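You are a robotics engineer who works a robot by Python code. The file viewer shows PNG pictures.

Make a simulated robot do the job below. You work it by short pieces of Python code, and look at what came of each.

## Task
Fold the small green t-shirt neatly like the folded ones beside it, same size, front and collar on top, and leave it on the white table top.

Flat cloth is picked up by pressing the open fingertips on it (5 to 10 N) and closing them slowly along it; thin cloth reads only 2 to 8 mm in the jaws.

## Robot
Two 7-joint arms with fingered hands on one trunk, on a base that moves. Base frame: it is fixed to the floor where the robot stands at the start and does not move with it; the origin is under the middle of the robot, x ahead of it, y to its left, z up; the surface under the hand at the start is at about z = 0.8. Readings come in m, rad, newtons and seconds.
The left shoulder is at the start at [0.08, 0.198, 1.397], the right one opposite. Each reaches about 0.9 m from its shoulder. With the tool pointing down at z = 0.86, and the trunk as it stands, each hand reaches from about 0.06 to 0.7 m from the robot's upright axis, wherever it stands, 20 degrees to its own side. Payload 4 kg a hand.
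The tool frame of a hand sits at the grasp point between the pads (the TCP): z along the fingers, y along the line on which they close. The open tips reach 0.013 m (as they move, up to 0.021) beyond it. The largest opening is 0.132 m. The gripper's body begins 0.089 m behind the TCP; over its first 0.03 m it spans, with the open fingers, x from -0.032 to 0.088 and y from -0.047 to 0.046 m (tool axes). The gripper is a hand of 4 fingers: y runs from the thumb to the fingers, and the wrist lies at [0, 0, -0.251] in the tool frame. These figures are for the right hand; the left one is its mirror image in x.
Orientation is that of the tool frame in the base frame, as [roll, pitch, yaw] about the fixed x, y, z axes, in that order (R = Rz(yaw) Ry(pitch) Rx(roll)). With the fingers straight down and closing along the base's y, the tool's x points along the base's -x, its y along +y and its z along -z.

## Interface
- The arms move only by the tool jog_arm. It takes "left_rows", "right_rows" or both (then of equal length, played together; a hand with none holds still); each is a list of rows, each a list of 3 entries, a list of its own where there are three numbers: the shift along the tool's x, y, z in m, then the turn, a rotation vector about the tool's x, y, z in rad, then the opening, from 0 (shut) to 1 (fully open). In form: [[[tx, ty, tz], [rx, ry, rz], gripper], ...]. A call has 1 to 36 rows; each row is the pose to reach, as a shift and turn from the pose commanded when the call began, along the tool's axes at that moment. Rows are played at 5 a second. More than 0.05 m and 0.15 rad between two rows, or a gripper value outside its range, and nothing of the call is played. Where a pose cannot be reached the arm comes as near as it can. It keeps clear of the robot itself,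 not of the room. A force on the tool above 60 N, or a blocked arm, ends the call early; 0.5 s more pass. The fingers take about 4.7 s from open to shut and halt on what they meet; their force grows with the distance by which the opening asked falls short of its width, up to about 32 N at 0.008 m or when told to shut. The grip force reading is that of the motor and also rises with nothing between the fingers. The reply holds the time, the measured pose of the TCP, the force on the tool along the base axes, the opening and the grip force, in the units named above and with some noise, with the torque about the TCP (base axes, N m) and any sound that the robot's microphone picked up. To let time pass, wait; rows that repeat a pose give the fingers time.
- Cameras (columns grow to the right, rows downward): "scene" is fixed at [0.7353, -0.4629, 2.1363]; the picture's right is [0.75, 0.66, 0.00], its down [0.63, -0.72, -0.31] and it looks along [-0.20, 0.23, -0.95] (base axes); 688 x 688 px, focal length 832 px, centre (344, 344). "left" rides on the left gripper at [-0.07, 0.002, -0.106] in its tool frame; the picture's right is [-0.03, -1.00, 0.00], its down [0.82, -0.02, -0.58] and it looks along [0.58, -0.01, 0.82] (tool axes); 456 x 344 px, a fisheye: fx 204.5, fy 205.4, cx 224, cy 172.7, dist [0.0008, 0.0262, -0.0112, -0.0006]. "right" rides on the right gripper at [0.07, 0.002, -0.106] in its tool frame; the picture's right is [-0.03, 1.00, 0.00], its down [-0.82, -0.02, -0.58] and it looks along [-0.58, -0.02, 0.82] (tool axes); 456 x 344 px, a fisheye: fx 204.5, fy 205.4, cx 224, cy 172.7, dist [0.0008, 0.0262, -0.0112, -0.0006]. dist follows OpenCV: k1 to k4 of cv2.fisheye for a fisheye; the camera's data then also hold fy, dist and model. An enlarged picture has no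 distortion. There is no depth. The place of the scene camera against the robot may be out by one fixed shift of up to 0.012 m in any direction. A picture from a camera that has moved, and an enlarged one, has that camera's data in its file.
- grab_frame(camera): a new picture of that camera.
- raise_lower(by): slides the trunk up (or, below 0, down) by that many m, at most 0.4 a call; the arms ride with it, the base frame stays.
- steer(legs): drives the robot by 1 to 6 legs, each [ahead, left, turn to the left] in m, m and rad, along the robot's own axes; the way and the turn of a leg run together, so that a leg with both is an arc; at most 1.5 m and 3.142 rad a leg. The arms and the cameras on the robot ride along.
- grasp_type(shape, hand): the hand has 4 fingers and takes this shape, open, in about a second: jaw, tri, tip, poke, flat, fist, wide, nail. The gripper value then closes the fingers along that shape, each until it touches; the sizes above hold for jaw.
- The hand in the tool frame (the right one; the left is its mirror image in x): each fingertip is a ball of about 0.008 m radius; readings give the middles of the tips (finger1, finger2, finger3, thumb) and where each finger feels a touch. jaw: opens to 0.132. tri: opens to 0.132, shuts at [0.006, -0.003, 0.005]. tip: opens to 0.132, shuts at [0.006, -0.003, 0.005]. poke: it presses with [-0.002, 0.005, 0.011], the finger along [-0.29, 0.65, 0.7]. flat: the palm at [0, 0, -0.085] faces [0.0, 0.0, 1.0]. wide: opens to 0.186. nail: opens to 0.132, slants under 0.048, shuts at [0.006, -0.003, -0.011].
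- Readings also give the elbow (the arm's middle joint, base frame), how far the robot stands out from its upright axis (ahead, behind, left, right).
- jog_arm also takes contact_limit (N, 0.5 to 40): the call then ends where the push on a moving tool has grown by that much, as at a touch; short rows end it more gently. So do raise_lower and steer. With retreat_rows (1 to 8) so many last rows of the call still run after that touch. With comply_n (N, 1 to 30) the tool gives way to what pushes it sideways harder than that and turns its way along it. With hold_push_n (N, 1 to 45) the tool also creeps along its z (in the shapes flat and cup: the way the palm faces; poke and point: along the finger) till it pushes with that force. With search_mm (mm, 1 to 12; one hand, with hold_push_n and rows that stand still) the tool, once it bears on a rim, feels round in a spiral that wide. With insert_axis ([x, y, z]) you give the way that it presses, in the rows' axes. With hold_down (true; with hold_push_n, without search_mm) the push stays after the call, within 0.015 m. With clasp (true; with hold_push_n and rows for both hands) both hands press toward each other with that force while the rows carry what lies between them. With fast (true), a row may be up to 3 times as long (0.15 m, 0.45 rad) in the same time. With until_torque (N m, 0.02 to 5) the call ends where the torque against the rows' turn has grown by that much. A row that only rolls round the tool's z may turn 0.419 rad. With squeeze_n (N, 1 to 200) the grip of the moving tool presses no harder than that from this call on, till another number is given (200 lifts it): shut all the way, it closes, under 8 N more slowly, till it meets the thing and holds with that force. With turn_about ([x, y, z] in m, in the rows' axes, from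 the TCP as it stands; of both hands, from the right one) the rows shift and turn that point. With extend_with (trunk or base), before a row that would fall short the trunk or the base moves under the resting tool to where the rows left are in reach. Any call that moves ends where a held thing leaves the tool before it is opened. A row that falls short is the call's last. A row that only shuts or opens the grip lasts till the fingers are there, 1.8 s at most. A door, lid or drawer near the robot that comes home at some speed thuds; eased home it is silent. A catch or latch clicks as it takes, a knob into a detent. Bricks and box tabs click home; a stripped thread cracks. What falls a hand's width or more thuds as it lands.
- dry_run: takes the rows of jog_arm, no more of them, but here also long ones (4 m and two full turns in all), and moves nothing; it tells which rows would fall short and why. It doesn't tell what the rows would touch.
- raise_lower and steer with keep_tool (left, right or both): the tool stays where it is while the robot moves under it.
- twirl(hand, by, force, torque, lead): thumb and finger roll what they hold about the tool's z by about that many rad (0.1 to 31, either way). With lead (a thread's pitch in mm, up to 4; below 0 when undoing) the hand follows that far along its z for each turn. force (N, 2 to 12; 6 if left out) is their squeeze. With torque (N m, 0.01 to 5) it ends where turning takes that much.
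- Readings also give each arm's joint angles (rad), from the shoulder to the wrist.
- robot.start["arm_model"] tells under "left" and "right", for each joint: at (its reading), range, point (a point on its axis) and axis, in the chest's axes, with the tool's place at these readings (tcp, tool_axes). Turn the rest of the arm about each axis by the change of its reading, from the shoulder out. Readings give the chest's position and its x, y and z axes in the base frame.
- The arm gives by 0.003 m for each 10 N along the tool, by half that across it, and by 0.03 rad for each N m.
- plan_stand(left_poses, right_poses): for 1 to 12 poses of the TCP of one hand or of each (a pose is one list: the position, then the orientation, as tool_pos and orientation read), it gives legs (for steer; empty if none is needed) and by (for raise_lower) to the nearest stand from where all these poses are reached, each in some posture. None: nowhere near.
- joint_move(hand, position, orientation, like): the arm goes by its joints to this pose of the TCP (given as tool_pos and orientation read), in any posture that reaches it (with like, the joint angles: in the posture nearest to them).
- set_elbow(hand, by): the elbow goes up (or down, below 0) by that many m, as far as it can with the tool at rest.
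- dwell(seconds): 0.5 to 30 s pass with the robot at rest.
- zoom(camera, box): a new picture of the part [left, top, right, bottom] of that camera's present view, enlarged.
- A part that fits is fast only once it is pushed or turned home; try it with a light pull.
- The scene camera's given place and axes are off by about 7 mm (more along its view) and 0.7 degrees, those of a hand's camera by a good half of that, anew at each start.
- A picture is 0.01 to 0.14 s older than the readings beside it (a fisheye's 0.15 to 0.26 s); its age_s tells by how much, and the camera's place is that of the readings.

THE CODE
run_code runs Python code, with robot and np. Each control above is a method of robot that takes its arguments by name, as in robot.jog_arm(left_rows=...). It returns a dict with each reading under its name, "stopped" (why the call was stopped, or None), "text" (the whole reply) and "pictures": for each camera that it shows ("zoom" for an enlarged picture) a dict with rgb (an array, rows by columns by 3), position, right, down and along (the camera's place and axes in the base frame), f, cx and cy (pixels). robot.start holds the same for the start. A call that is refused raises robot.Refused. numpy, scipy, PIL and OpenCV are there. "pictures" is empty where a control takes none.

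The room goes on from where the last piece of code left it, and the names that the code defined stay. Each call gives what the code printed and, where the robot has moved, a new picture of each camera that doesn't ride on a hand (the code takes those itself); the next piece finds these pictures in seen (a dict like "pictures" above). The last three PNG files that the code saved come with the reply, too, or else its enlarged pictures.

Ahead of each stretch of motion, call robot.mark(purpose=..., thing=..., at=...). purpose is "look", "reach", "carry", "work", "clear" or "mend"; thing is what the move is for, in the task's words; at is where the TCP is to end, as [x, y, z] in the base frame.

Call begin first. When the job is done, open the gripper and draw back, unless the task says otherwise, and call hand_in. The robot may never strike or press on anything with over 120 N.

Request:
begin()

```text
The code runs in /workdir/runs/start0.
time_s: 0.0
left_tool_pos: [0.6335, 0.0509, 1.0889]
left_orientation: [-3.142, 0.0, 3.142]
left_contact_force: [0.0, 0.0, 0.0]
left_ft_torque: [0.0, 0.0, 0.0]
left_finger_gap: 0.1318
left_gripper_force: 0.1
left_shape: jaw
left_fingertips: [[-0.0179, 0.0744, 0.0049], [0.0183, 0.0737, 0.0051], [0.0182, -0.074, 0.0047], [-0.0176, -0.0743, 0.0049]]
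left_joint angles: [-0.258, 0.623, 0.846, 0.424, 2.215, 2.424, -2.239]
left_elbow: [0.34, 0.129, 1.279]
right_tool_pos: [0.366, -0.2779, 0.9967]
right_orientation: [3.14, 0.0, 3.142]
right_contact_force: [0.0, 0.0, 0.0]
right_ft_torque: [0.0, 0.0, 0.0]
right_finger_gap: 0.1318
right_gripper_force: 0.0
right_shape: jaw
right_fingertips: [[0.018, 0.0742, 0.0051], [-0.0185, 0.0744, 0.0046], [-0.0178, -0.0743, 0.0044], [0.0175, -0.074, 0.005]]
right_joint angles: [0.276, -0.677, 1.185, 1.553, 1.848, 2.861, 0.002]
right_elbow: [0.088, -0.2, 1.137]
trunk travel left (down, up): [-0.806, 0.034]
robot x, y, heading: [-0.0022, 0.0005, -0.001]
stands out: [0.73, 0.28, 0.28, 0.36]
chest position: [0.0032, -0.0008, 1.3967]
chest axes: [[1.0, 0.0, -0.0023], [0.0, 1.0, 0.0006], [0.0023, -0.0006, 1.0]]
at 0 s; pictures: scene
```

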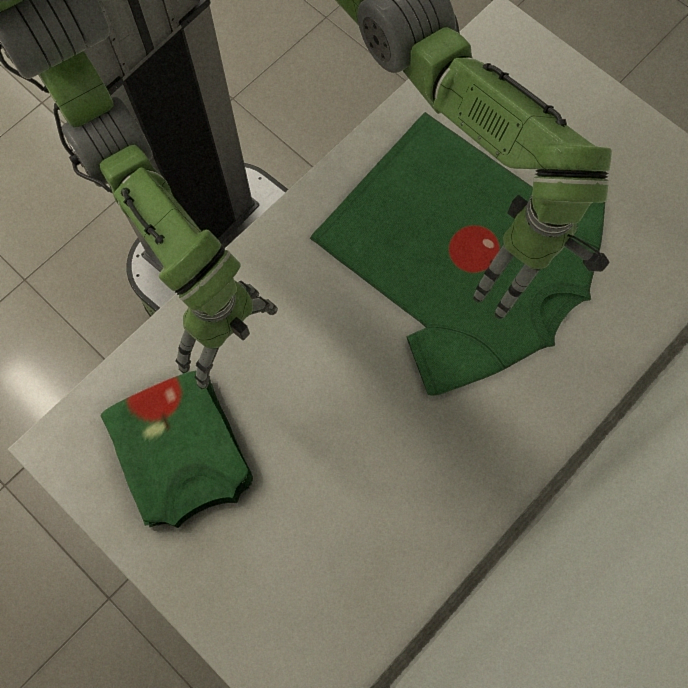

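```python
from PIL import Image
import cv2, json
print({k:(v if k not in('pictures','arm_model','text') else '...') for k,v in robot.start.items()})
print(robot.start['arm_model'])
p=robot.start['pictures']['scene']
print({k:v for k,v in p.items() if k!='rgb'})
z1=robot.zoom(camera='scene',box=[80,350,280,550])
z2=robot.zoom(camera='scene',box=[300,90,630,420])
l=robot.grab_frame(camera='left'); r=robot.grab_frame(camera='right')
print(z1.keys())
for n,x in (('z1',z1),('z2',z2),('l',l),('r',r)):
    for k,v in x['pictures'].items():
        print(n,k,v['rgb'].shape,{a:b for a,b in v.items() if a!='rgb'})
Image.fromarray(z1['pictures']['zoom']['rgb']).save('z1.png')
Image.fromarray(z2['pictures']['zoom']['rgb']).save('z2.png')
Image.fromarray(np.hstack([l['pictures']['left']['rgb'],r['pictures']['right']['rgb']])).resize((1824,688)).save('lr.png')
```

```text
{'stopped': None, 'text': '...', 'time_s': 0.0, 'left_tool_pos': [0.6335, 0.0509, 1.0889], 'left_orientation': [-3.142, 0.0, 3.142], 'left_contact_force': [0.0, 0.0, 0.0], 'left_ft_torque': [0.0, 0.0, 0.0], 'left_finger_gap': 0.1318, 'left_gripper_force': 0.1, 'left_shape': 'jaw', 'left_fingertips': [[-0.0179, 0.0744, 0.0049], [0.0183, 0.0737, 0.0051], [0.0182, -0.074, 0.0047], [-0.0176, -0.0743, 0.0049]], 'left_joint angles': [-0.258, 0.623, 0.846, 0.424, 2.215, 2.424, -2.239], 'left_elbow': [0.34, 0.129, 1.279], 'right_tool_pos': [0.366, -0.2779, 0.9967], 'right_orientation': [3.14, 0.0, 3.142], 'right_contact_force': [0.0, 0.0, 0.0], 'right_ft_torque': [0.0, 0.0, 0.0], 'right_finger_gap': 0.1318, 'right_gripper_force': 0.0, 'right_shape': 'jaw', 'right_fingertips': [[0.018, 0.0742, 0.0051], [-0.0185, 0.0744, 0.0046], [-0.0178, -0.0743, 0.0044], [0.0175, -0.074, 0.005]], 'right_joint angles': [0.276, -0.677, 1.185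, 1.553, 1.848, 2.861, 0.002], 'right_elbow': [0.088, -0.2, 1.137], 'trunk travel left (down, up)': [-0.806, 0.034], 'robot x, y, heading': [-0.0022, 0.0005, -0.001], 'stands out': [0.73, 0.28, 0.28, 0.36], 'chest position': [0.0032, -0.0008, 1.3967], 'chest axes': [[1.0, 0.0, -0.0023], [0.0, 1.0, 0.0006], [0.0023, -0.0006, 1.0]], 'pictures': '...', 'arm_model': '...'}
{'left': {'at': [-0.25901, 0.62256, 0.84631, 0.42446, 2.2143, 2.42409, -2.23961], 'range': [[-1.8675, 1.8675], [-1.15192, 2.16421], [-0.45379, 1.65806], [0.03491, 2.56563], [-2.86234, 2.86234], [-2.86234, 2.86234], [-3.00197, 3.00197]], 'point': [[0.0766, 0.1984, 0.1002], [0.0768, 0.1984, 0.0002], [0.1718, 0.1732, -0.136], [0.3368, 0.1295, -0.1168], [0.4373, 0.1029, -0.1198], [0.6274, 0.0525, -0.0536], [0.6277, 0.0524, -0.1236]], 'axis': [[-0.0023, 0.0006, 1.0], [-0.2561, -0.9667, 0.0], [-0.2561, -0.9667, 0.0], [-0.2561, -0.9667, 0.0], [-0.9161, 0.2427, -0.3192], [-0.5389, 0.6802, 0.4969], [-0.0045, 0.0013, 1.0]], 'slides': [False, False, False, False, False, False, False], 'tcp': [0.6285, 0.0522, -0.3049], 'tool_axes': [[-1.0, 0.0004, -0.0045], [0.0004, 1.0, -0.0013], [0.0045, -0.0013, -1.0]]}, 'right': {'at': [0.27506, -0.67666, 1.18578, 1.55352, 1.84813, 2.8599, 0.00157], 'range': [[-1.8675, 1.8675], [-1.15192, 2.16421], [-0.45379, 1.65806], [0.03491, 2.56563], [-2.86234, 2.86234], [-2.86234, 2.86234], [-3.00197, 3.00197]], 'point': [[0.0766, -0.1966, 0.1005], [0.0768, -0.1967, 0.0004], [-0.0241, -0.1682, -0.1307], [0.0852, -0.1991, -0.2596], [0.1844, -0.227, -0.245], [0.3602, -0.2767, -0.1466], [0.3605, -0.2767, -0.2166]], 'axis': [[0.0023, -0.0006, -1.0], [-0.2715, -0.9624, -0.0001], [-0.2715, -0.9624, -0.0001], [-0.2715, -0.9624, -0.0001], [0.8474, -0.2391, 0.4741], [0.8683, 0.0014, -0.4961], [0.0047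, -0.0002, -1.0]], 'slides': [False, False, False, False, False, False, False], 'tcp': [0.3614, -0.2767, -0.398], 'tool_axes': [[-1.0, -0.0001, -0.0047], [-0.0001, 1.0, -0.0002], [0.0047, -0.0002, -1.0]]}}
{'position': array([ 0.7353, -0.4629,  2.1363]), 'right': array([0.7536, 0.6573, 0.    ]), 'down': array([ 0.6258, -0.7174, -0.3061]), 'along': array([-0.2012,  0.2307, -0.952 ]), 'f': 832.2, 'cx': 344.0, 'cy': 344.0, 'age_s': 0.062}
dict_keys(['stopped', 'text', '3.44 times; it has an f, cx and cy of its own', 'pictures'])
z1 zoom (688, 688, 3) {'position': array([ 0.7353, -0.4629,  2.1363]), 'right': array([0.7536, 0.6573, 0.    ]), 'down': array([ 0.6258, -0.7174, -0.3061]), 'along': array([-0.2012,  0.2307, -0.952 ]), 'f': 2862.9, 'cx': 908.2, 'cy': -20.6, 'age_s': 0.062}
z2 zoom (688, 688, 3) {'position': array([ 0.7353, -0.4629,  2.1363]), 'right': array([0.7536, 0.6573, 0.    ]), 'down': array([ 0.6258, -0.7174, -0.3061]), 'along': array([-0.2012,  0.2307, -0.952 ]), 'f': 1735.1, 'cx': 91.7, 'cy': 529.6, 'age_s': 0.062}
l left (344, 456, 3) {'position': array([0.7028, 0.053 , 1.1959]), 'right': array([ 2.420e-02, -9.997e-01,  5.000e-04]), 'down': array([-0.8163, -0.0194,  0.5772]), 'along': array([-0.577 , -0.0144, -0.8166]), 'f': 204.5, 'cx': 224.0, 'cy': 172.7, 'fy': 205.4, 'dist': array([ 0.0008,  0.0262, -0.0112, -0.0006]), 'model': 'fisheye', 'age_s': 0.212}
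r right (344, 456, 3) {'position': array([ 0.2959, -0.2761,  1.1032]), 'right': array([2.590e-02, 9.997e-01, 5.000e-04]), 'down': array([ 0.8156, -0.0214,  0.5783]), 'along': array([ 0.5781, -0.0145, -0.8159]), 'f': 204.5, 'cx': 224.0, 'cy': 172.7, 'fy': 205.4, 'dist': array([ 0.0008,  0.0262, -0.0112, -0.0006]), 'model': 'fisheye', 'age_s': 0.179}
at 0 s; pictures: z1.png, z2.png, lr.png
```

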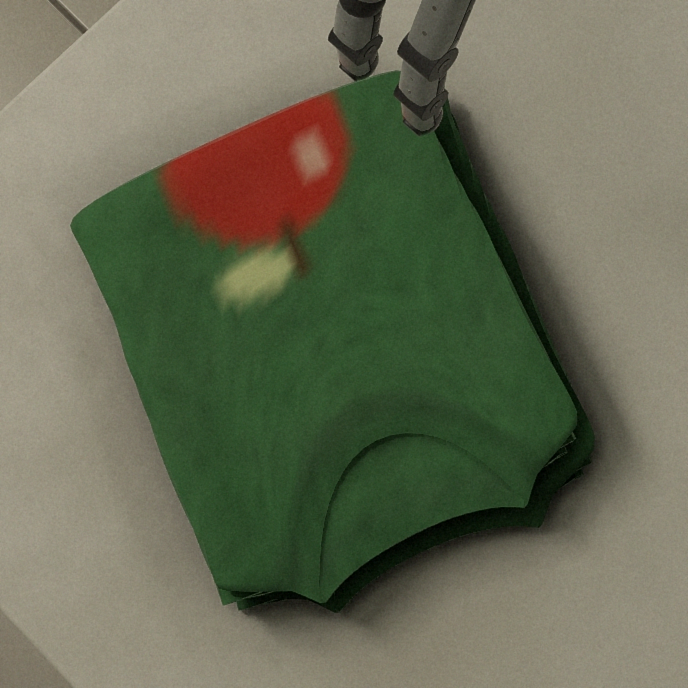

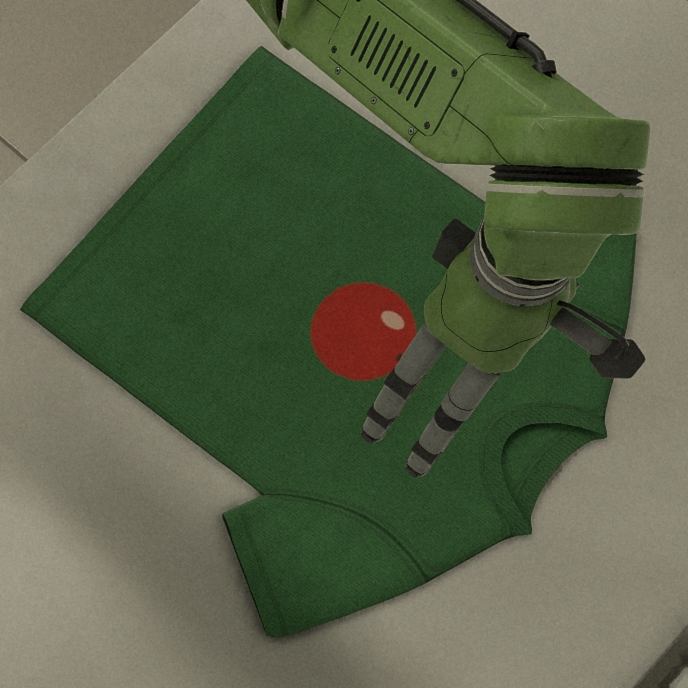

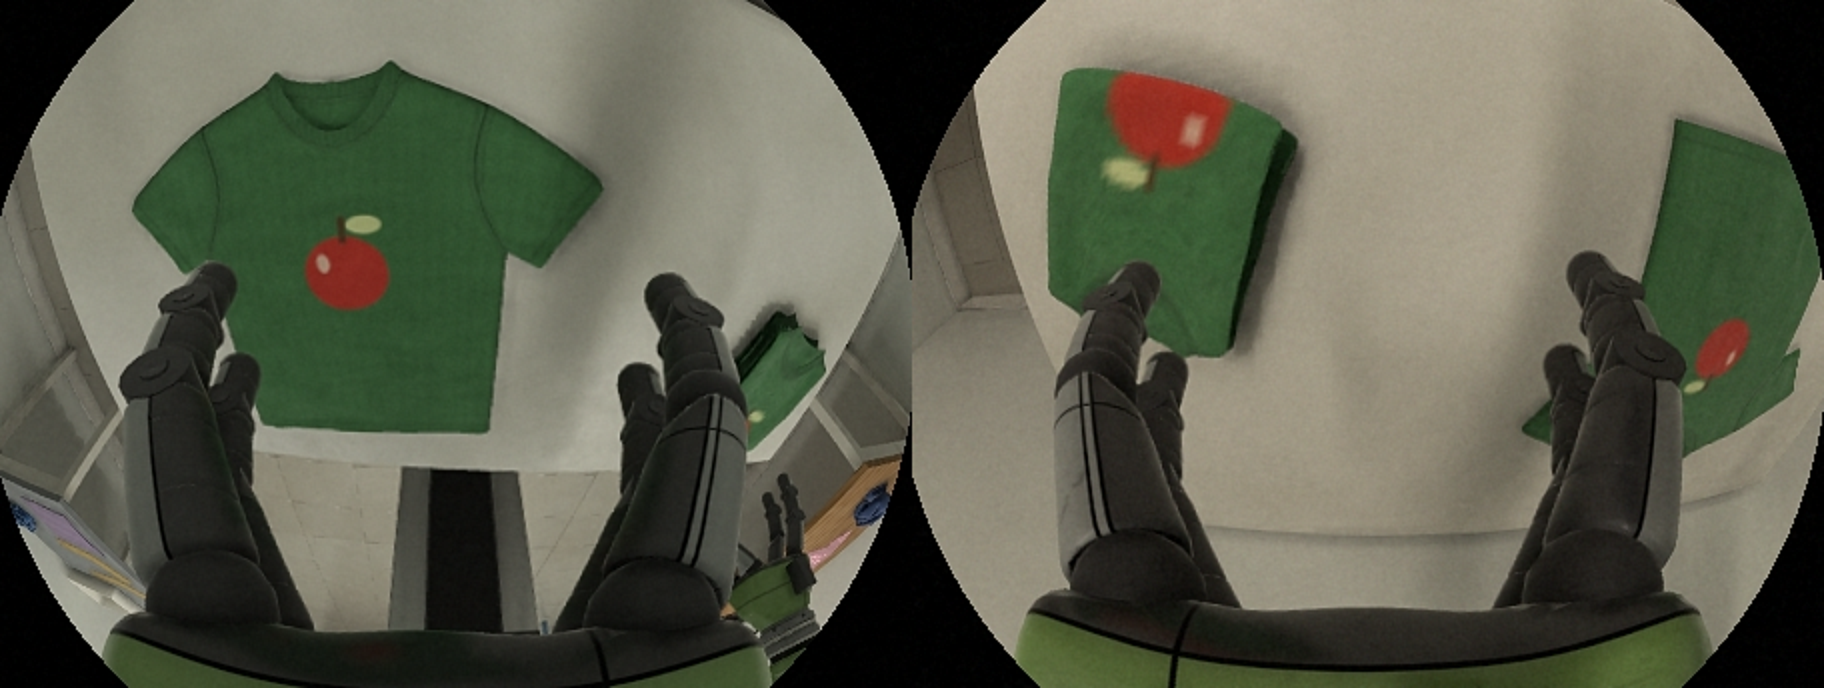

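```python
from PIL import ImageDraw
def proj(c,P):
    P=np.asarray(P,float); d=P-c['position']
    x=d@c['right']; y=d@c['down']; z=d@c['along']
    if c.get('model')=='fisheye':
        r=np.hypot(x,y); th=np.arctan2(r,z); k=c['dist']
        td=th*(1+k[0]*th**2+k[1]*th**4+k[2]*th**6+k[3]*th**8)
        s=td/np.maximum(r,1e-9)
        u=c['cx']+c['f']*x*s; v=c['cy']+c['fy']*y*s
        u=np.where(th>1.45,-100,u)
        return np.stack([u,v],-1)
    return np.stack([c['cx']+c['f']*x/z,c['cy']+c.get('fy',c['f'])*y/z],-1)
def ray(c,u,v):
    x=(u-c['cx'])/c['f']; y=(v-c['cy'])/c.get('fy',c['f'])
    if c.get('model')=='fisheye':
        td=np.hypot(x,y); th=td; k=c['dist']
        for i in range(20): th=td/(1+k[0]*th**2+k[1]*th**4+k[2]*th**6+k[3]*th**8)
        d=np.array([x/td*np.sin(th),y/td*np.sin(th),np.cos(th)])
    else: d=np.array([x,y,1.])
    d=d[0]*c['right']+d[1]*c['down']+d[2]*c['along']
    return d/np.linalg.norm(d)
def hit(c,u,v,z=0.8):
    d=ray(c,u,v); return c['position']+d*(z-c['position'][2])/d[2]
def ortho(c,xr=(0.15,0.85),yr=(-0.7,0.45),z=0.8,res=0.001,grid=True,gain=1.4):
    xs=np.arange(xr[1],xr[0],-res); ys=np.arange(yr[1],yr[0],-res)
    X,Y=np.meshgrid(xs,ys,indexing='ij')
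    uv=proj(c,np.stack([X,Y,np.full_like(X,z)],-1)).astype(np.float32)
    im=cv2.remap(np.ascontiguousarray(c['rgb']),uv[...,0],uv[...,1],cv2.INTER_CUBIC)
    im=Image.fromarray(np.clip(im*gain,0,255).astype(np.uint8))
    if grid:
        d=ImageDraw.Draw(im,'RGBA')
        for x in np.arange(np.ceil(xr[0]/.05)*.05,xr[1],.05):
            v=(xr[1]-x)/res; d.line([(0,v),(im.width,v)],fill=(255,255,255,60)); d.text((2,v),'%.2f'%x,fill=(255,255,0))
        for y in np.arange(np.ceil(yr[0]/.05)*.05,yr[1],.05):
            u=(yr[1]-y)/res; d.line([(u,0),(u,im.height)],fill=(255,255,255,60)); d.text((u+2,2),'%.2f'%y,fill=(255,255,0))
    return im
S0=robot.start['pictures']['scene']; L0=l['pictures']['left']; R0=r['pictures']['right']
ortho(S0,xr=(0.15,0.95),yr=(-0.8,0.5)).save('o1.png'); ortho(L0,xr=(0.15,0.85),yr=(-0.3,0.45)).save('o2.png'); ortho(R0,xr=(0.15,0.85),yr=(-0.7,0.1),z=0.83).save('o3.png')
Z1=z1['pictures']['zoom'];Z2=z2['pictures']['zoom']
for n,uv in dict(hemR=(21,310),hemL=(262,46),pitR=(264,494),slR1=(223,516),slR2=(270,637),shR=(428,581),nkR=(531,533),nkL=(606,436)).items(): print(n,hit(Z2,*uv).round(4))
for n,uv in dict(hemR=(488,432),hemL=(265,425),pitR=(507,254),slR1=(541,267),slR2=(603,187),shR=(487,104),nkR=(391,61),nkL=(276,73),slL2=(132,208),slL1=(185,274),shL=(203,128)).items(): print('L',n,hit(L0,uv[0]/2,uv[1]/2).round(4))
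```

```text
hemR [ 0.2801 -0.0317  0.8   ]
hemL [0.2702 0.3006 0.8   ]
pitR [ 0.5386 -0.0239  0.8   ]
slR1 [ 0.5255 -0.0603  0.8   ]
slR2 [ 0.6183 -0.1135  0.8   ]
shR [0.6844 0.0055 0.8   ]
nkR [0.7224 0.0922 0.8   ]
nkL [0.7188 0.2002 0.8   ]
L hemR [ 0.2742 -0.0145  0.8   ]
L hemL [0.2699 0.3189 0.8   ]
L pitR [ 0.541  -0.0128  0.8   ]
L slR1 [ 0.5279 -0.0512  0.8   ]
L slR2 [ 0.6215 -0.1056  0.8   ]
L shR [0.6927 0.0169 0.8   ]
L nkR [0.7322 0.1045 0.8   ]
L nkL [0.7306 0.2148 0.8   ]
L slL2 [0.6125 0.4251 0.8   ]
L slL1 [0.5211 0.3679 0.8   ]
L shL [0.6875 0.3025 0.8   ]
at 0 s; pictures: o1.png, o2.png, o3.png
```

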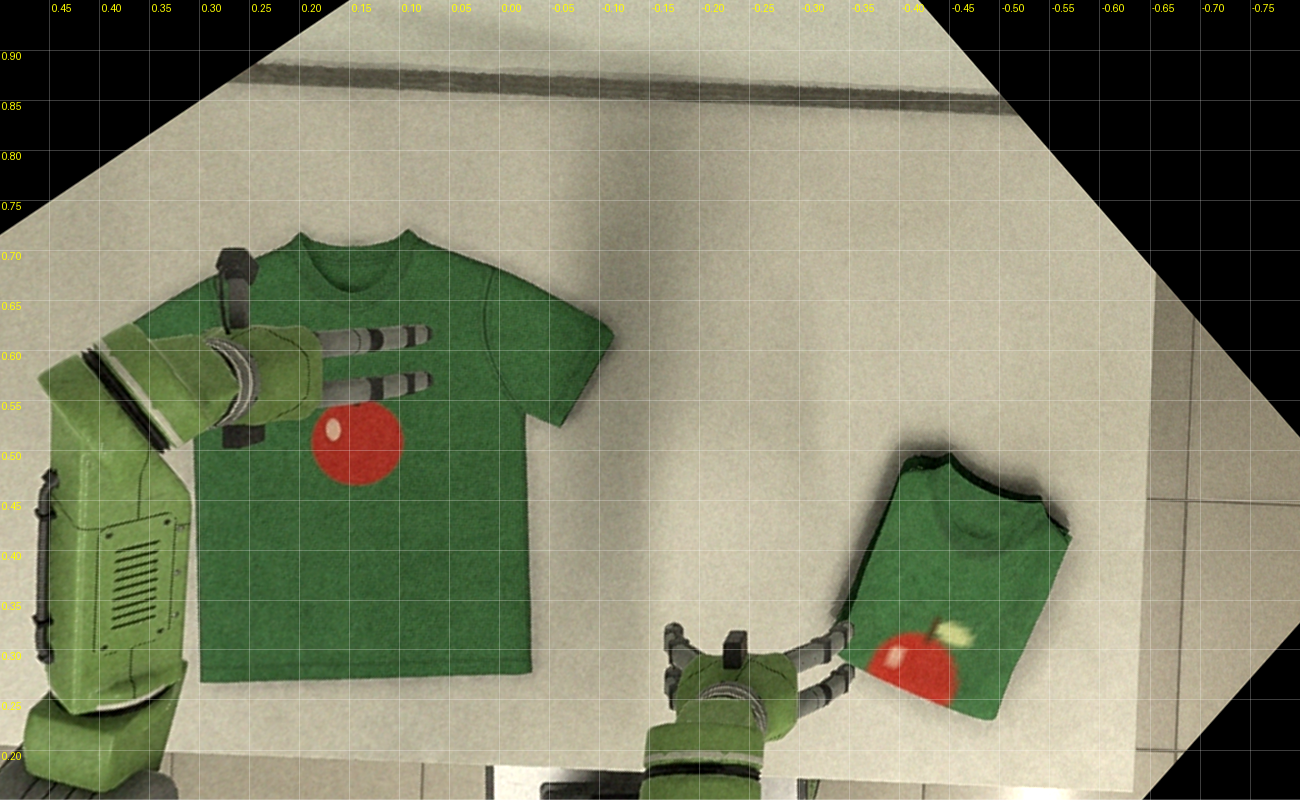

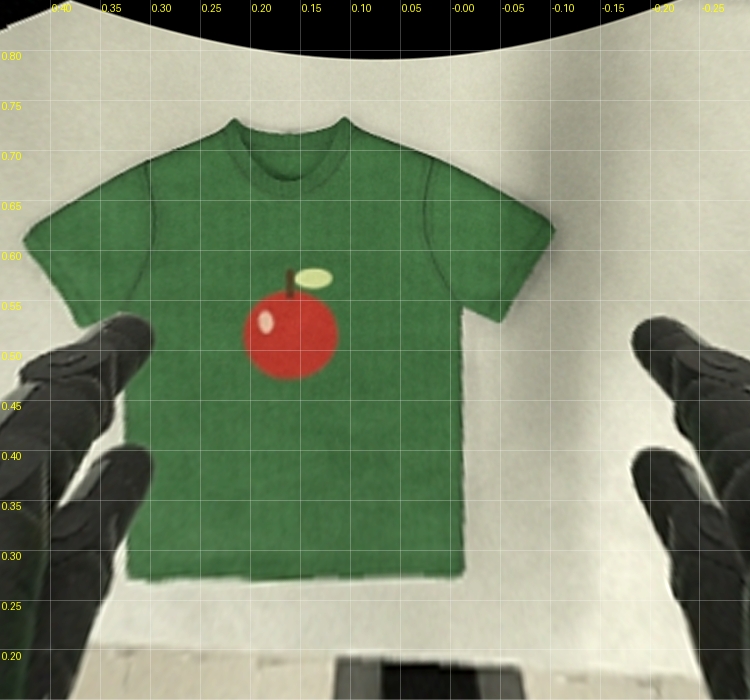

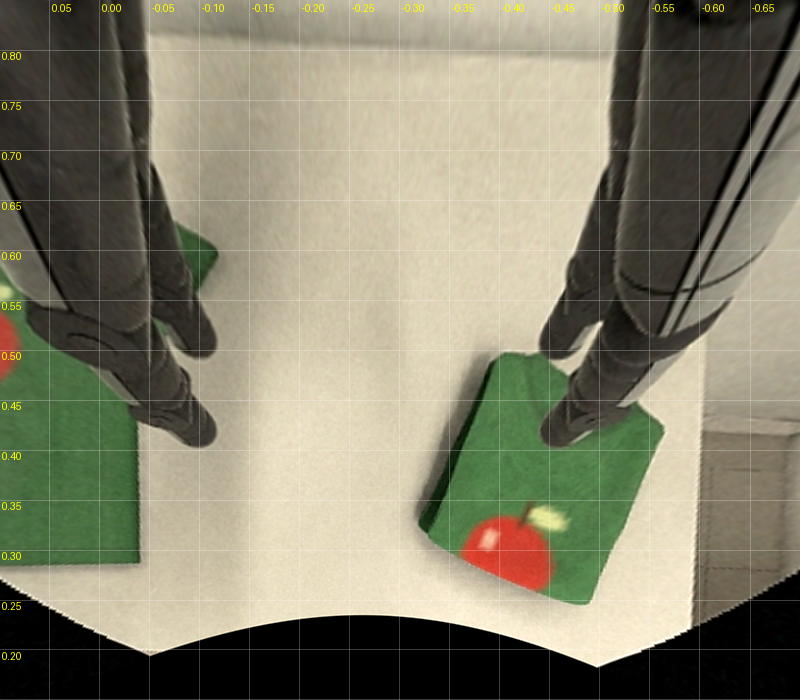

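```python
def zsave(cam,box,name,gain=1.6):
    z=robot.zoom(camera=cam,box=box)['pictures']['zoom']
    Image.fromarray(np.clip(z['rgb']*gain,0,255).astype(np.uint8)).save(name); return z
a=zsave('scene',[135,430,265,560],'a.png',2.0)
b=zsave('scene',[395,280,600,410],'b.png',2.0)
c=zsave('right',[50,20,220,190],'c.png',1.8)
```

```text
at 0 s; pictures: a.png, b.png, c.png
```

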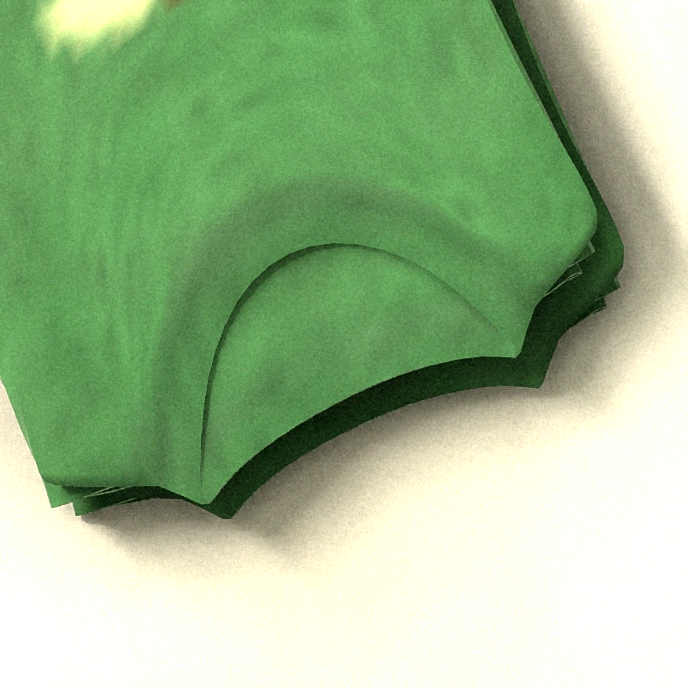

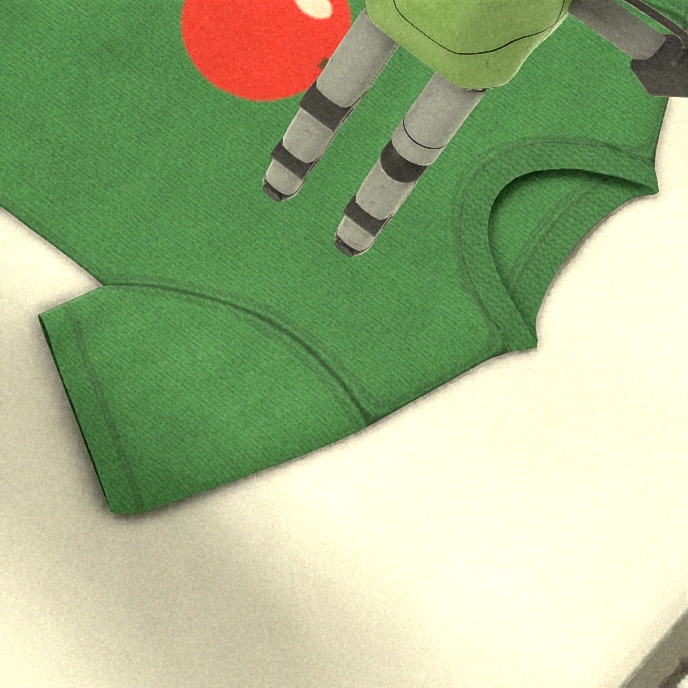

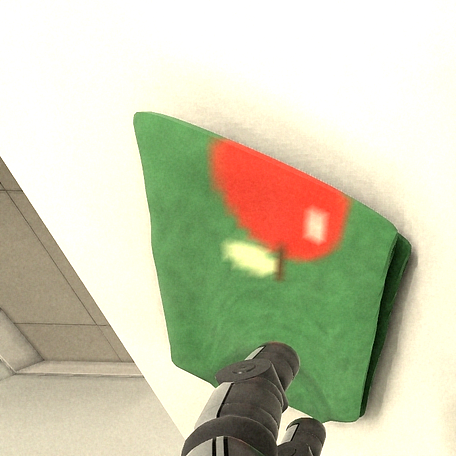

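```python
from scipy.spatial.transform import Rotation as Rot
for z in (0.82,0.835,0.85):
    P={n:hit(Z1,*uv,z) for n,uv in dict(b1=(70,222),b2=(402,70),t1=(219,588),t2=(579,418),n1=(326,602),n2=(527,506)).items()}
    w1=np.linalg.norm(P['b1']-P['b2']); w2=np.linalg.norm(P['t1']-P['t2'])
    print(z,'w',w1.round(4),w2.round(4),'side',np.linalg.norm(P['b1']-P['t1']).round(4),np.linalg.norm(P['b2']-P['t2']).round(4),'len',np.linalg.norm((P['b1']+P['b2']-P['n1']-P['n2'])/2).round(4),'neck',np.linalg.norm(P['n1']-P['n2']).round(4))
def tri(c1,uv1,c2,uv2):
    d1=ray(c1,*uv1); d2=ray(c2,*uv2)
    t=np.linalg.lstsq(np.stack([d1,-d2],1),c2['position']-c1['position'],rcond=None)[0]
    p1=c1['position']+t[0]*d1; p2=c2['position']+t[1]*d2
    return ((p1+p2)/2).round(4),np.linalg.norm(p1-p2).round(4)
print(tri(Z1,(70,222),c,(136,113)),tri(Z1,(219,588),c,(173,362)),tri(Z1,(579,418),c,(360,420)))
print(tri(Z2,(21,310),L0,(244,216)),tri(Z2,(531,533),L0,(195.5,30.5)),tri(Z2,(270,637),L0,(301.5,93.5)))
ortho(Z1,xr=(0.2,0.55),yr=(-0.62,-0.27),z=0.835,res=0.0005).save('o1.png')
print(robot.plan_stand(left_poses=[[0.695,0.068,0.81,np.pi,0,np.pi]],right_poses=[[0.29,0.068,0.81,np.pi,0,np.pi]]))
```

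```text
0.82 w 0.1692 0.1776 side 0.1882 0.1896 len 0.2155 neck 0.0988
0.835 w 0.1673 0.1755 side 0.1861 0.1874 len 0.2131 neck 0.0977
0.85 w 0.1654 0.1735 side 0.184 0.1852 len 0.2106 neck 0.0966
(array([ 0.2425, -0.4925,  0.8225]), np.float64(0.0052)) (array([ 0.418 , -0.5636,  0.8319]), np.float64(0.0067)) (array([ 0.4887, -0.398 ,  0.8368]), np.float64(0.0136))
(array([ 0.2718, -0.0216,  0.7907]), np.float64(0.0159)) (array([0.7282, 0.1065, 0.7706]), np.float64(0.0128)) (array([ 0.6181, -0.1105,  0.7875]), np.float64(0.0017))
{'stopped': None, 'text': 'legs: [[0.225, -0.075, 0.0]]\nby: 0.0', 'legs': [[0.225, -0.075, 0.0]], 'by': 0.0, 'pictures': {}}
at 0 s; pictures: scene, o1.png
```

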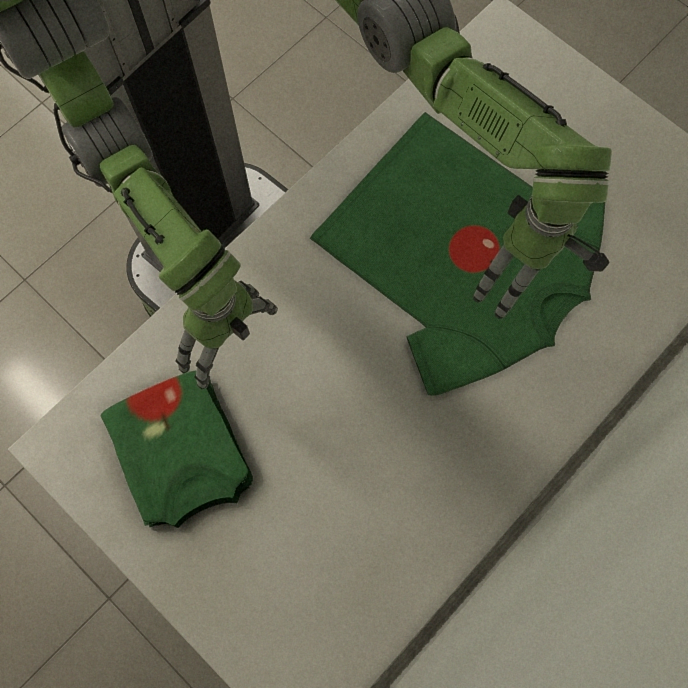

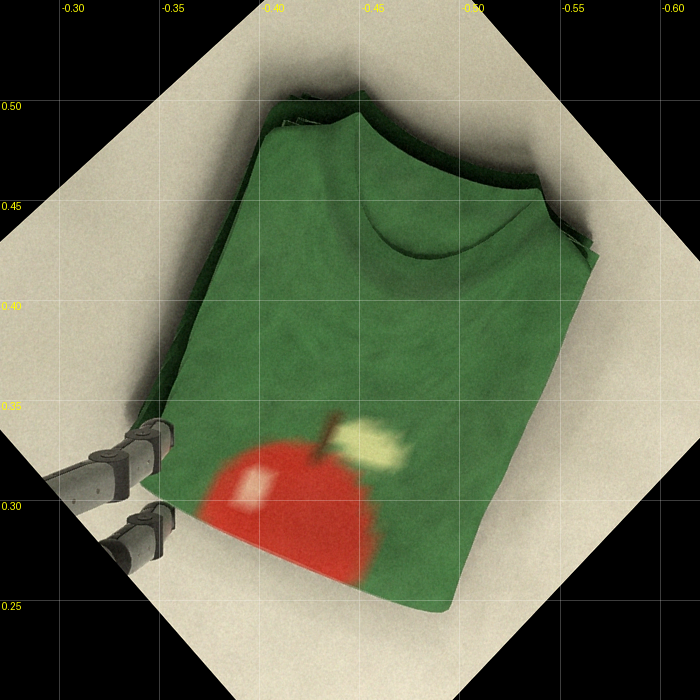

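```python
a=zsave('scene',[0,0,330,330],'a.png',2.0)
b=zsave('left',[150,200,310,344],'b.png',2.0)
```

```text
at 0 s; pictures: a.png, b.png
```

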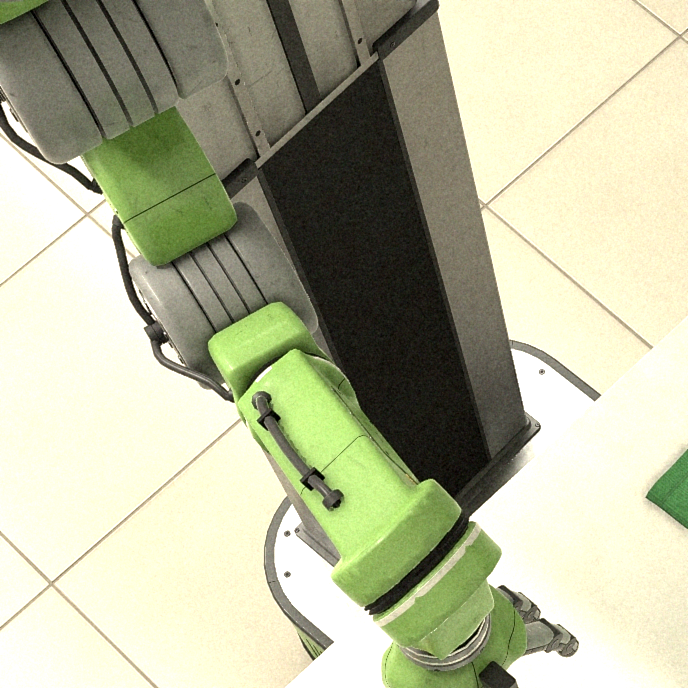

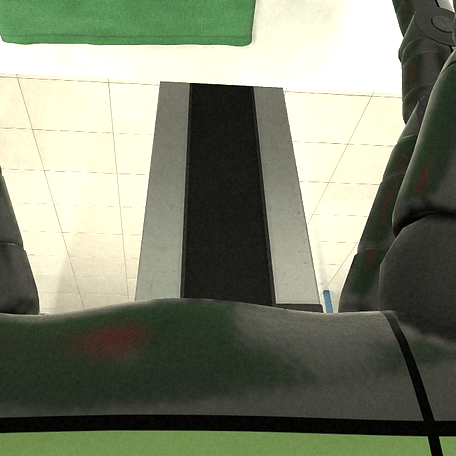

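```python
def vert(c1,uv1,c2,uv2):
    d1=ray(c1,*uv1)[:2]; d2=ray(c2,*uv2)[:2]
    t=np.linalg.solve(np.stack([d1,-d2],1),(c2['position']-c1['position'])[:2]); return (c1['position'][:2]+t[0]*d1).round(3)
print('left edge',vert(a,(480,210),b,(148,195)),'strip left',vert(a,(440,280),b,(185,195)),'strip right',vert(a,(300,260),b,(268,195)))
for uv in [(378,52),(258,165),(436,5)]:
    d=ray(a,*uv); 
    for x in (-0.05,-0.1): print(uv,x,(a['position']+d*(x-a['position'][0])/d[0]).round(3))
AM=robot.start['arm_model']
def fk(h,q,chest):
    m=AM[h]; R=np.eye(3); t=np.zeros(3); pts=[]
    for i in range(7):
        p=np.array(m['point'][i]); ax=np.array(m['axis'][i]); ax/=np.linalg.norm(ax)
        pts.append(R@p+t)
        Ri=Rot.from_rotvec(ax*(q[i]-m['at'][i])).as_matrix()
        t=R@(p-Ri@p)+t; R=R@Ri
    tcp=R@np.array(m['tcp'])+t; Rt=R@np.array(m['tool_axes']).T
    cp,CR=chest
    return cp+CR@tcp, CR@Rt, np.array(pts)@CR.T+cp
from scipy.optimize import least_squares
def ik(h,p,Rt,q0,chest,w=0.003):
    rg=np.array(AM[h]['range'])
    def f(q):
        pp,RR,_=fk(h,q,chest)
        return np.r_[pp-p,0.25*Rot.from_matrix(RR@Rt.T).as_rotvec(),w*(q-q0)]
    s=least_squares(f,np.clip(q0,rg[:,0]+.011,rg[:,1]-.011),bounds=(rg[:,0]+.01,rg[:,1]-.01))
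    return s.x,np.linalg.norm(s.fun[:6])
ch0=(np.array(robot.start['chest position']),np.array(robot.start['chest axes']).T)
for h in('left','right'):
    print(fk(h,np.array(robot.start[h+'_joint angles']),ch0))
```

```text
left edge [-0.109  0.145] strip left [-0.108  0.076] strip right [-0.079 -0.073]
(378, 52) -0.05 [-0.05   0.041  1.022]
(378, 52) -0.1 [-0.1    0.073  0.952]
(258, 165) -0.05 [-0.05  -0.09   1.017]
(258, 165) -0.1 [-0.1   -0.066  0.946]
(436, 5) -0.05 [-0.05   0.104  1.018]
(436, 5) -0.1 [-0.1    0.14   0.947]
(array([0.63111398, 0.05199139, 1.09035175]), array([[-1.00001083e+00, -9.56785332e-04,  1.77314484e-03],
       [-9.51706552e-04,  9.99999915e-01, -1.20766158e-03],
       [-1.77147330e-03, -1.21114803e-03, -1.00001149e+00]]), array([[0.08003046, 0.19753988, 1.49684286],
       [0.0800004 , 0.19759985, 1.3968424 ],
       [0.1747705 , 0.1725619 , 1.2604519 ],
       [0.33985636, 0.12901772, 1.27926837],
       [0.44037523, 0.10252131, 1.27598696],
       [0.63069928, 0.05226821, 1.34165456],
       [0.63080841, 0.05217467, 1.27165379]]))
(array([ 0.36319965, -0.2772023 ,  0.99714227]), array([[-1.00001161e+00,  1.88105881e-03,  7.90744509e-04],
       [ 1.88472691e-03,  9.99997008e-01,  1.68662613e-03],
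       [-7.87587882e-04,  1.68856802e-03, -1.00001215e+00]]), array([[ 0.08003115, -0.1974603 ,  1.49690586],
       [ 0.08000088, -0.19750021,  1.39680534],
       [-0.02121654, -0.16881432,  1.26599027],
       [ 0.0876187 , -0.19969999,  1.13669355],
       [ 0.18684853, -0.22770839,  1.15087958],
       [ 0.36298235, -0.27767655,  1.2485453 ],
       [ 0.36300872, -0.27754444,  1.17854459]]))
at 0 s; pictures: none, as the robot has not moved
```

```python
RD=Rot.from_euler('xyz',[np.pi,0,np.pi]).as_matrix()
def Rz(a): return Rot.from_euler('z',a).as_matrix()
def ori(yaw,tilt=0.,side=0.):
    # yaw about base z; tilt>0: wrist leans to the hand's +y ; side>0: wrist leans to +x (before yaw)
    return Rz(yaw)@Rot.from_euler('x',-tilt).as_matrix()@Rot.from_euler('y',side).as_matrix()@RD
def segd(a,b,c,d):
    s=np.linspace(0,1,12)[:,None]; A=a+s*(b-a); B=c+s*(d-c)
    return np.linalg.norm(A[:,None]-B[None],axis=2).min()
def caps(h,q,ch):
    p,R,pts=fk(h,q,ch); sx=1 if h=='right' else -1
    return [(pts[1],pts[2],.065),(pts[2],pts[3],.065),(pts[3],pts[4],.06),(pts[4],pts[5],.055),(pts[5],p-0.1*R[:,2],.05),(p-0.1*R[:,2],p,.035),(p-0.11*R[:,2],p-0.11*R[:,2]+sx*.07*R[:,0],.02)]
def chest(dx=0,dy=0,hd=0,dz=0): return (np.array([dx,dy,1.397+dz])+Rz(hd)@[0.0032,0,0],Rz(hd))
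def check(seq,ch,ql,qr,verbose=True):
    out=[]
    for n,(pl,Rl),(pr,Rr) in seq:
        ql,el=ik('left',np.array(pl),Rl,ql,ch); qr,er=ik('right',np.array(pr),Rr,qr,ch)
        cl=caps('left',ql,ch); cr=caps('right',qr,ch)
        d=min(segd(a,b,c,e)-r1-r2 for a,b,r1 in cl for c,e,r2 in cr)
        out.append((el,er,d))
        if verbose: print('%8s errL %.3f errR %.3f clear %.3f'%(n,el,er,d),ql.round(2),qr.round(2),'elb z %.2f %.2f'%(cl[1][1][2],cr[1][1][2]))
    return ql,qr,np.array(out)
def pair(mid,phi,tilt,half=0.185,side=0):
    a=np.array([np.cos(phi),np.sin(phi),0]); mid=np.array(mid,float)
    return (mid+half*a,ori(phi,tilt,side)),(mid-half*a,ori(phi,tilt,side))
D=np.radians
ql0=np.array(robot.start['left_joint angles']); qr0=np.array(robot.start['right_joint angles'])
seq=[('pre',*pair([0.49,0.068,0.88],0,0)),('grasp',*pair([0.49,0.068,0.81],0,0)),
 ('l1',*pair([0.50,0.068,0.92],D(8),0)),('l2',*pair([0.53,0.06,1.05],D(30),D(8))),('l3',*pair([0.6,0.05,1.15],D(60),D(18))),('top',*pair([0.74,0.05,1.19],D(90),D(30))),
 ('d1',*pair([0.62,0.05,1.07],D(90),D(30))),('d2',*pair([0.5,0.05,0.95],D(90),D(30))),('d3',*pair([0.36,0.05,0.815],D(90),D(30))),
 ('g2',([0.695,0.16,0.81],ori(D(90))),([0.60,-0.15,0.81],ori(D(90)))),('e2',([0.39,0.16,0.82],ori(D(90),D(25))),([0.46,-0.15,0.82],ori(D(90),D(25))))]
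for dx,dz in ((0,-0.17),(0.1,0),(0.06,-0.06)):
    print(dx,dz); check(seq,chest(dx,0,0,dz),ql0,qr0)
```

```text
0 -0.17
     pre errL 0.000 errR 0.000 clear -0.039 [-0.22  0.89  0.46  0.38  2.4   2.15 -2.1 ] [-0.87 -0.61  1.55  1.12  1.86  2.85  1.15] elb z 1.12 1.02
   grasp errL 0.000 errR 0.000 clear -0.029 [-0.22  0.93  0.25  0.39  2.52  1.91 -1.97] [-0.87 -0.51  1.21  1.28  2.08  2.6   1.38] elb z 1.10 0.97
      l1 errL 0.000 errR 0.020 clear 0.004 [-0.17  0.93  0.53  0.3   2.36  2.21 -2.04] [-0.79 -0.72  1.65  1.19  1.86  2.85  0.94] elb z 1.15 1.03
      l2 errL 0.000 errR 0.104 clear 0.118 [-0.03  1.01  0.75  0.23  2.3   2.48 -1.94] [-0.63 -0.81  1.65  1.54  1.65  2.85  0.24] elb z 1.21 1.03
      l3 errL 0.000 errR 0.074 clear 0.185 [ 0.09  0.99  0.89  0.37  2.24  2.65 -1.61] [-0.33  0.56  1.65  0.04  1.56  2.85 -0.59] elb z 1.22 1.21
     top errL 0.000 errR 0.000 clear 0.254 [ 0.07  1.03  0.72  0.64  2.27  2.4  -0.96] [-0.11  1.01  0.98  0.28  2.32  2.18 -0.67] elb z 1.21 1.24
      d1 errL 0.000 errR 0.000 clear 0.254 [ 0.09  0.2   1.17  1.13  2.11  2.61 -1.13] [-0.15  0.08  1.47  0.83  2.18  2.36 -0.78] elb z 1.06 1.09
      d2 errL 0.000 errR 0.000 clear 0.259 [ 0.12 -0.36  1.01  1.78  2.24  2.48 -1.05] [-0.21 -0.58  1.34  1.55  2.23  2.25 -0.65] elb z 0.96 0.99
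      d3 errL 0.000 errR 0.000 clear 0.252 [ 0.23 -0.84  0.57  2.25  2.71  1.78 -0.77] [-0.38 -1.03  0.87  2.06  2.44  1.69 -0.15] elb z 0.94 0.97
      g2 errL 0.001 errR 0.000 clear 0.205 [-0.06  1.06 -0.03  0.56  2.51  1.94 -0.57] [-0.09  0.33  0.7   0.8   2.28  2.33 -0.77] elb z 1.09 1.01
      e2 errL 0.000 errR 0.000 clear 0.208 [-0.19 -0.4   0.21  2.38  2.29  2.19 -0.62] [-0.17 -0.48  0.71  1.87  2.37  2.06 -0.55] elb z 0.90 0.92
0.1 0
     pre errL 0.000 errR 0.000 clear -0.012 [-0.26  0.3   0.62  0.65  2.52  1.92 -1.93] [-1.13 -0.44  0.59  1.69  2.28  2.33  1.84] elb z 1.17 1.09
   grasp errL 0.000 errR 0.000 clear 0.030 [-0.26  0.45  0.37  0.55  2.65  1.64 -1.8 ] [-1.13 -0.37  0.43  1.58  2.47  2.02  2.03] elb z 1.16 1.08
      l1 errL 0.000 errR 0.000 clear 0.007 [-0.2   0.27  0.75  0.64  2.45  2.05 -1.91] [-1.05 -0.64  0.88  1.66  2.21  2.43  1.55] elb z 1.18 1.11
      l2 errL 0.000 errR 0.002 clear 0.089 [-0.03  0.16  1.11  0.7   2.34  2.42 -1.9 ] [-0.85 -1.1   1.65  1.48  1.71  2.85  0.54] elb z 1.22 1.20
      l3 errL 0.000 errR 0.017 clear 0.209 [ 0.11  0.08  1.27  0.88  2.28  2.6  -1.6 ] [-0.45 -0.81  1.65  1.47  1.55  2.85 -0.5 ] elb z 1.23 1.20
     top errL 0.000 errR 0.000 clear 0.253 [ 0.08  0.16  1.09  1.12  2.31  2.35 -0.94] [-0.14  0.14  1.16  1.05  2.23  2.3  -0.74] elb z 1.21 1.22
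      d1 errL 0.000 errR 0.000 clear 0.259 [ 0.12 -0.39  0.97  1.68  2.44  2.17 -0.85] [-0.19 -0.42  1.04  1.62  2.31  2.13 -0.58] elb z 1.12 1.13
      d2 errL 0.000 errR 0.000 clear 0.254 [ 0.19 -0.79  0.66  2.01  2.74  1.64 -0.67] [-0.31 -0.8   0.72  1.96  2.49  1.65 -0.2 ] elb z 1.11 1.11
      d3 errL 0.023 errR 0.000 clear 0.227 [ 0.1  -0.77 -0.13  2.23  2.85  0.95 -0.31] [-0.86 -0.98  0.38  1.92  2.36  1.18  0.72] elb z 1.14 1.14
      g2 errL 0.000 errR 0.000 clear 0.206 [-0.07  0.66 -0.14  0.91  2.61  1.73 -0.46] [-0.11  0.03  0.47  1.06  2.53  1.9  -0.5 ] elb z 1.14 1.10
      e2 errL 0.000 errR 0.000 clear 0.208 [-0.35 -0.63 -0.14  2.23  2.63  1.25  0.06] [-0.26 -0.7   0.39  1.83  2.65  1.31 -0.07] elb z 1.12 1.10
0.06 -0.06
     pre errL 0.000 errR 0.000 clear -0.029 [-0.24  0.48  0.61  0.56  2.47  2.03 -2.01] [-1.01 -0.3   0.53  1.82  1.87  2.84  1.32] elb z 1.14 1.02
   grasp errL 0.000 errR 0.000 clear 0.004 [-0.24  0.58  0.37  0.5   2.6   1.76 -1.88] [-1.02 -0.23  0.29  1.79  2.26  2.37  1.7 ] elb z 1.13 1.01
      l1 errL 0.000 errR 0.000 clear 0.000 [-0.19  0.47  0.73  0.52  2.4   2.13 -1.98] [-0.94 -0.64  1.1   1.56  1.95  2.75  1.18] elb z 1.16 1.07
      l2 errL 0.000 errR 0.039 clear 0.105 [-0.03  0.43  1.06  0.5   2.3   2.48 -1.94] [-0.74 -1.04  1.65  1.55  1.69  2.85  0.41] elb z 1.21 1.14
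      l3 errL 0.000 errR 0.045 clear 0.207 [ 0.1   0.38  1.22  0.65  2.23  2.65 -1.63] [-0.4  -0.58  1.65  1.34  1.54  2.85 -0.58] elb z 1.22 1.15
     top errL 0.000 errR 0.000 clear 0.251 [ 0.08  0.45  1.03  0.92  2.27  2.4  -0.97] [-0.13  0.45  1.06  0.88  2.18  2.37 -0.8 ] elb z 1.21 1.21
      d1 errL 0.000 errR 0.000 clear 0.255 [ 0.1  -0.19  1.05  1.52  2.31  2.37 -0.96] [-0.17 -0.2   1.08  1.48  2.18  2.35 -0.75] elb z 1.09 1.09
      d2 errL 0.000 errR 0.000 clear 0.257 [ 0.16 -0.64  0.76  1.99  2.58  1.95 -0.77] [-0.26 -0.63  0.79  1.96  2.38  1.96 -0.42] elb z 1.04 1.04
      d3 errL 0.012 errR 0.000 clear 0.236 [ 0.22 -0.67 -0.15  2.42  2.85  1.3  -0.59] [-0.58 -0.95  0.42  2.08  2.46  1.31  0.29] elb z 1.06 1.08
      g2 errL 0.000 errR 0.000 clear 0.206 [-0.07  0.82 -0.19  0.89  2.55  1.85 -0.52] [-0.1   0.15  0.48  1.06  2.43  2.1  -0.61] elb z 1.11 1.06
      e2 errL 0.000 errR 0.000 clear 0.208 [-0.26 -0.52 -0.14  2.38  2.57  1.55 -0.19] [-0.22 -0.6   0.42  1.93  2.58  1.59 -0.25] elb z 1.04 1.03
at 0 s; pictures: none, as the robot has not moved
```

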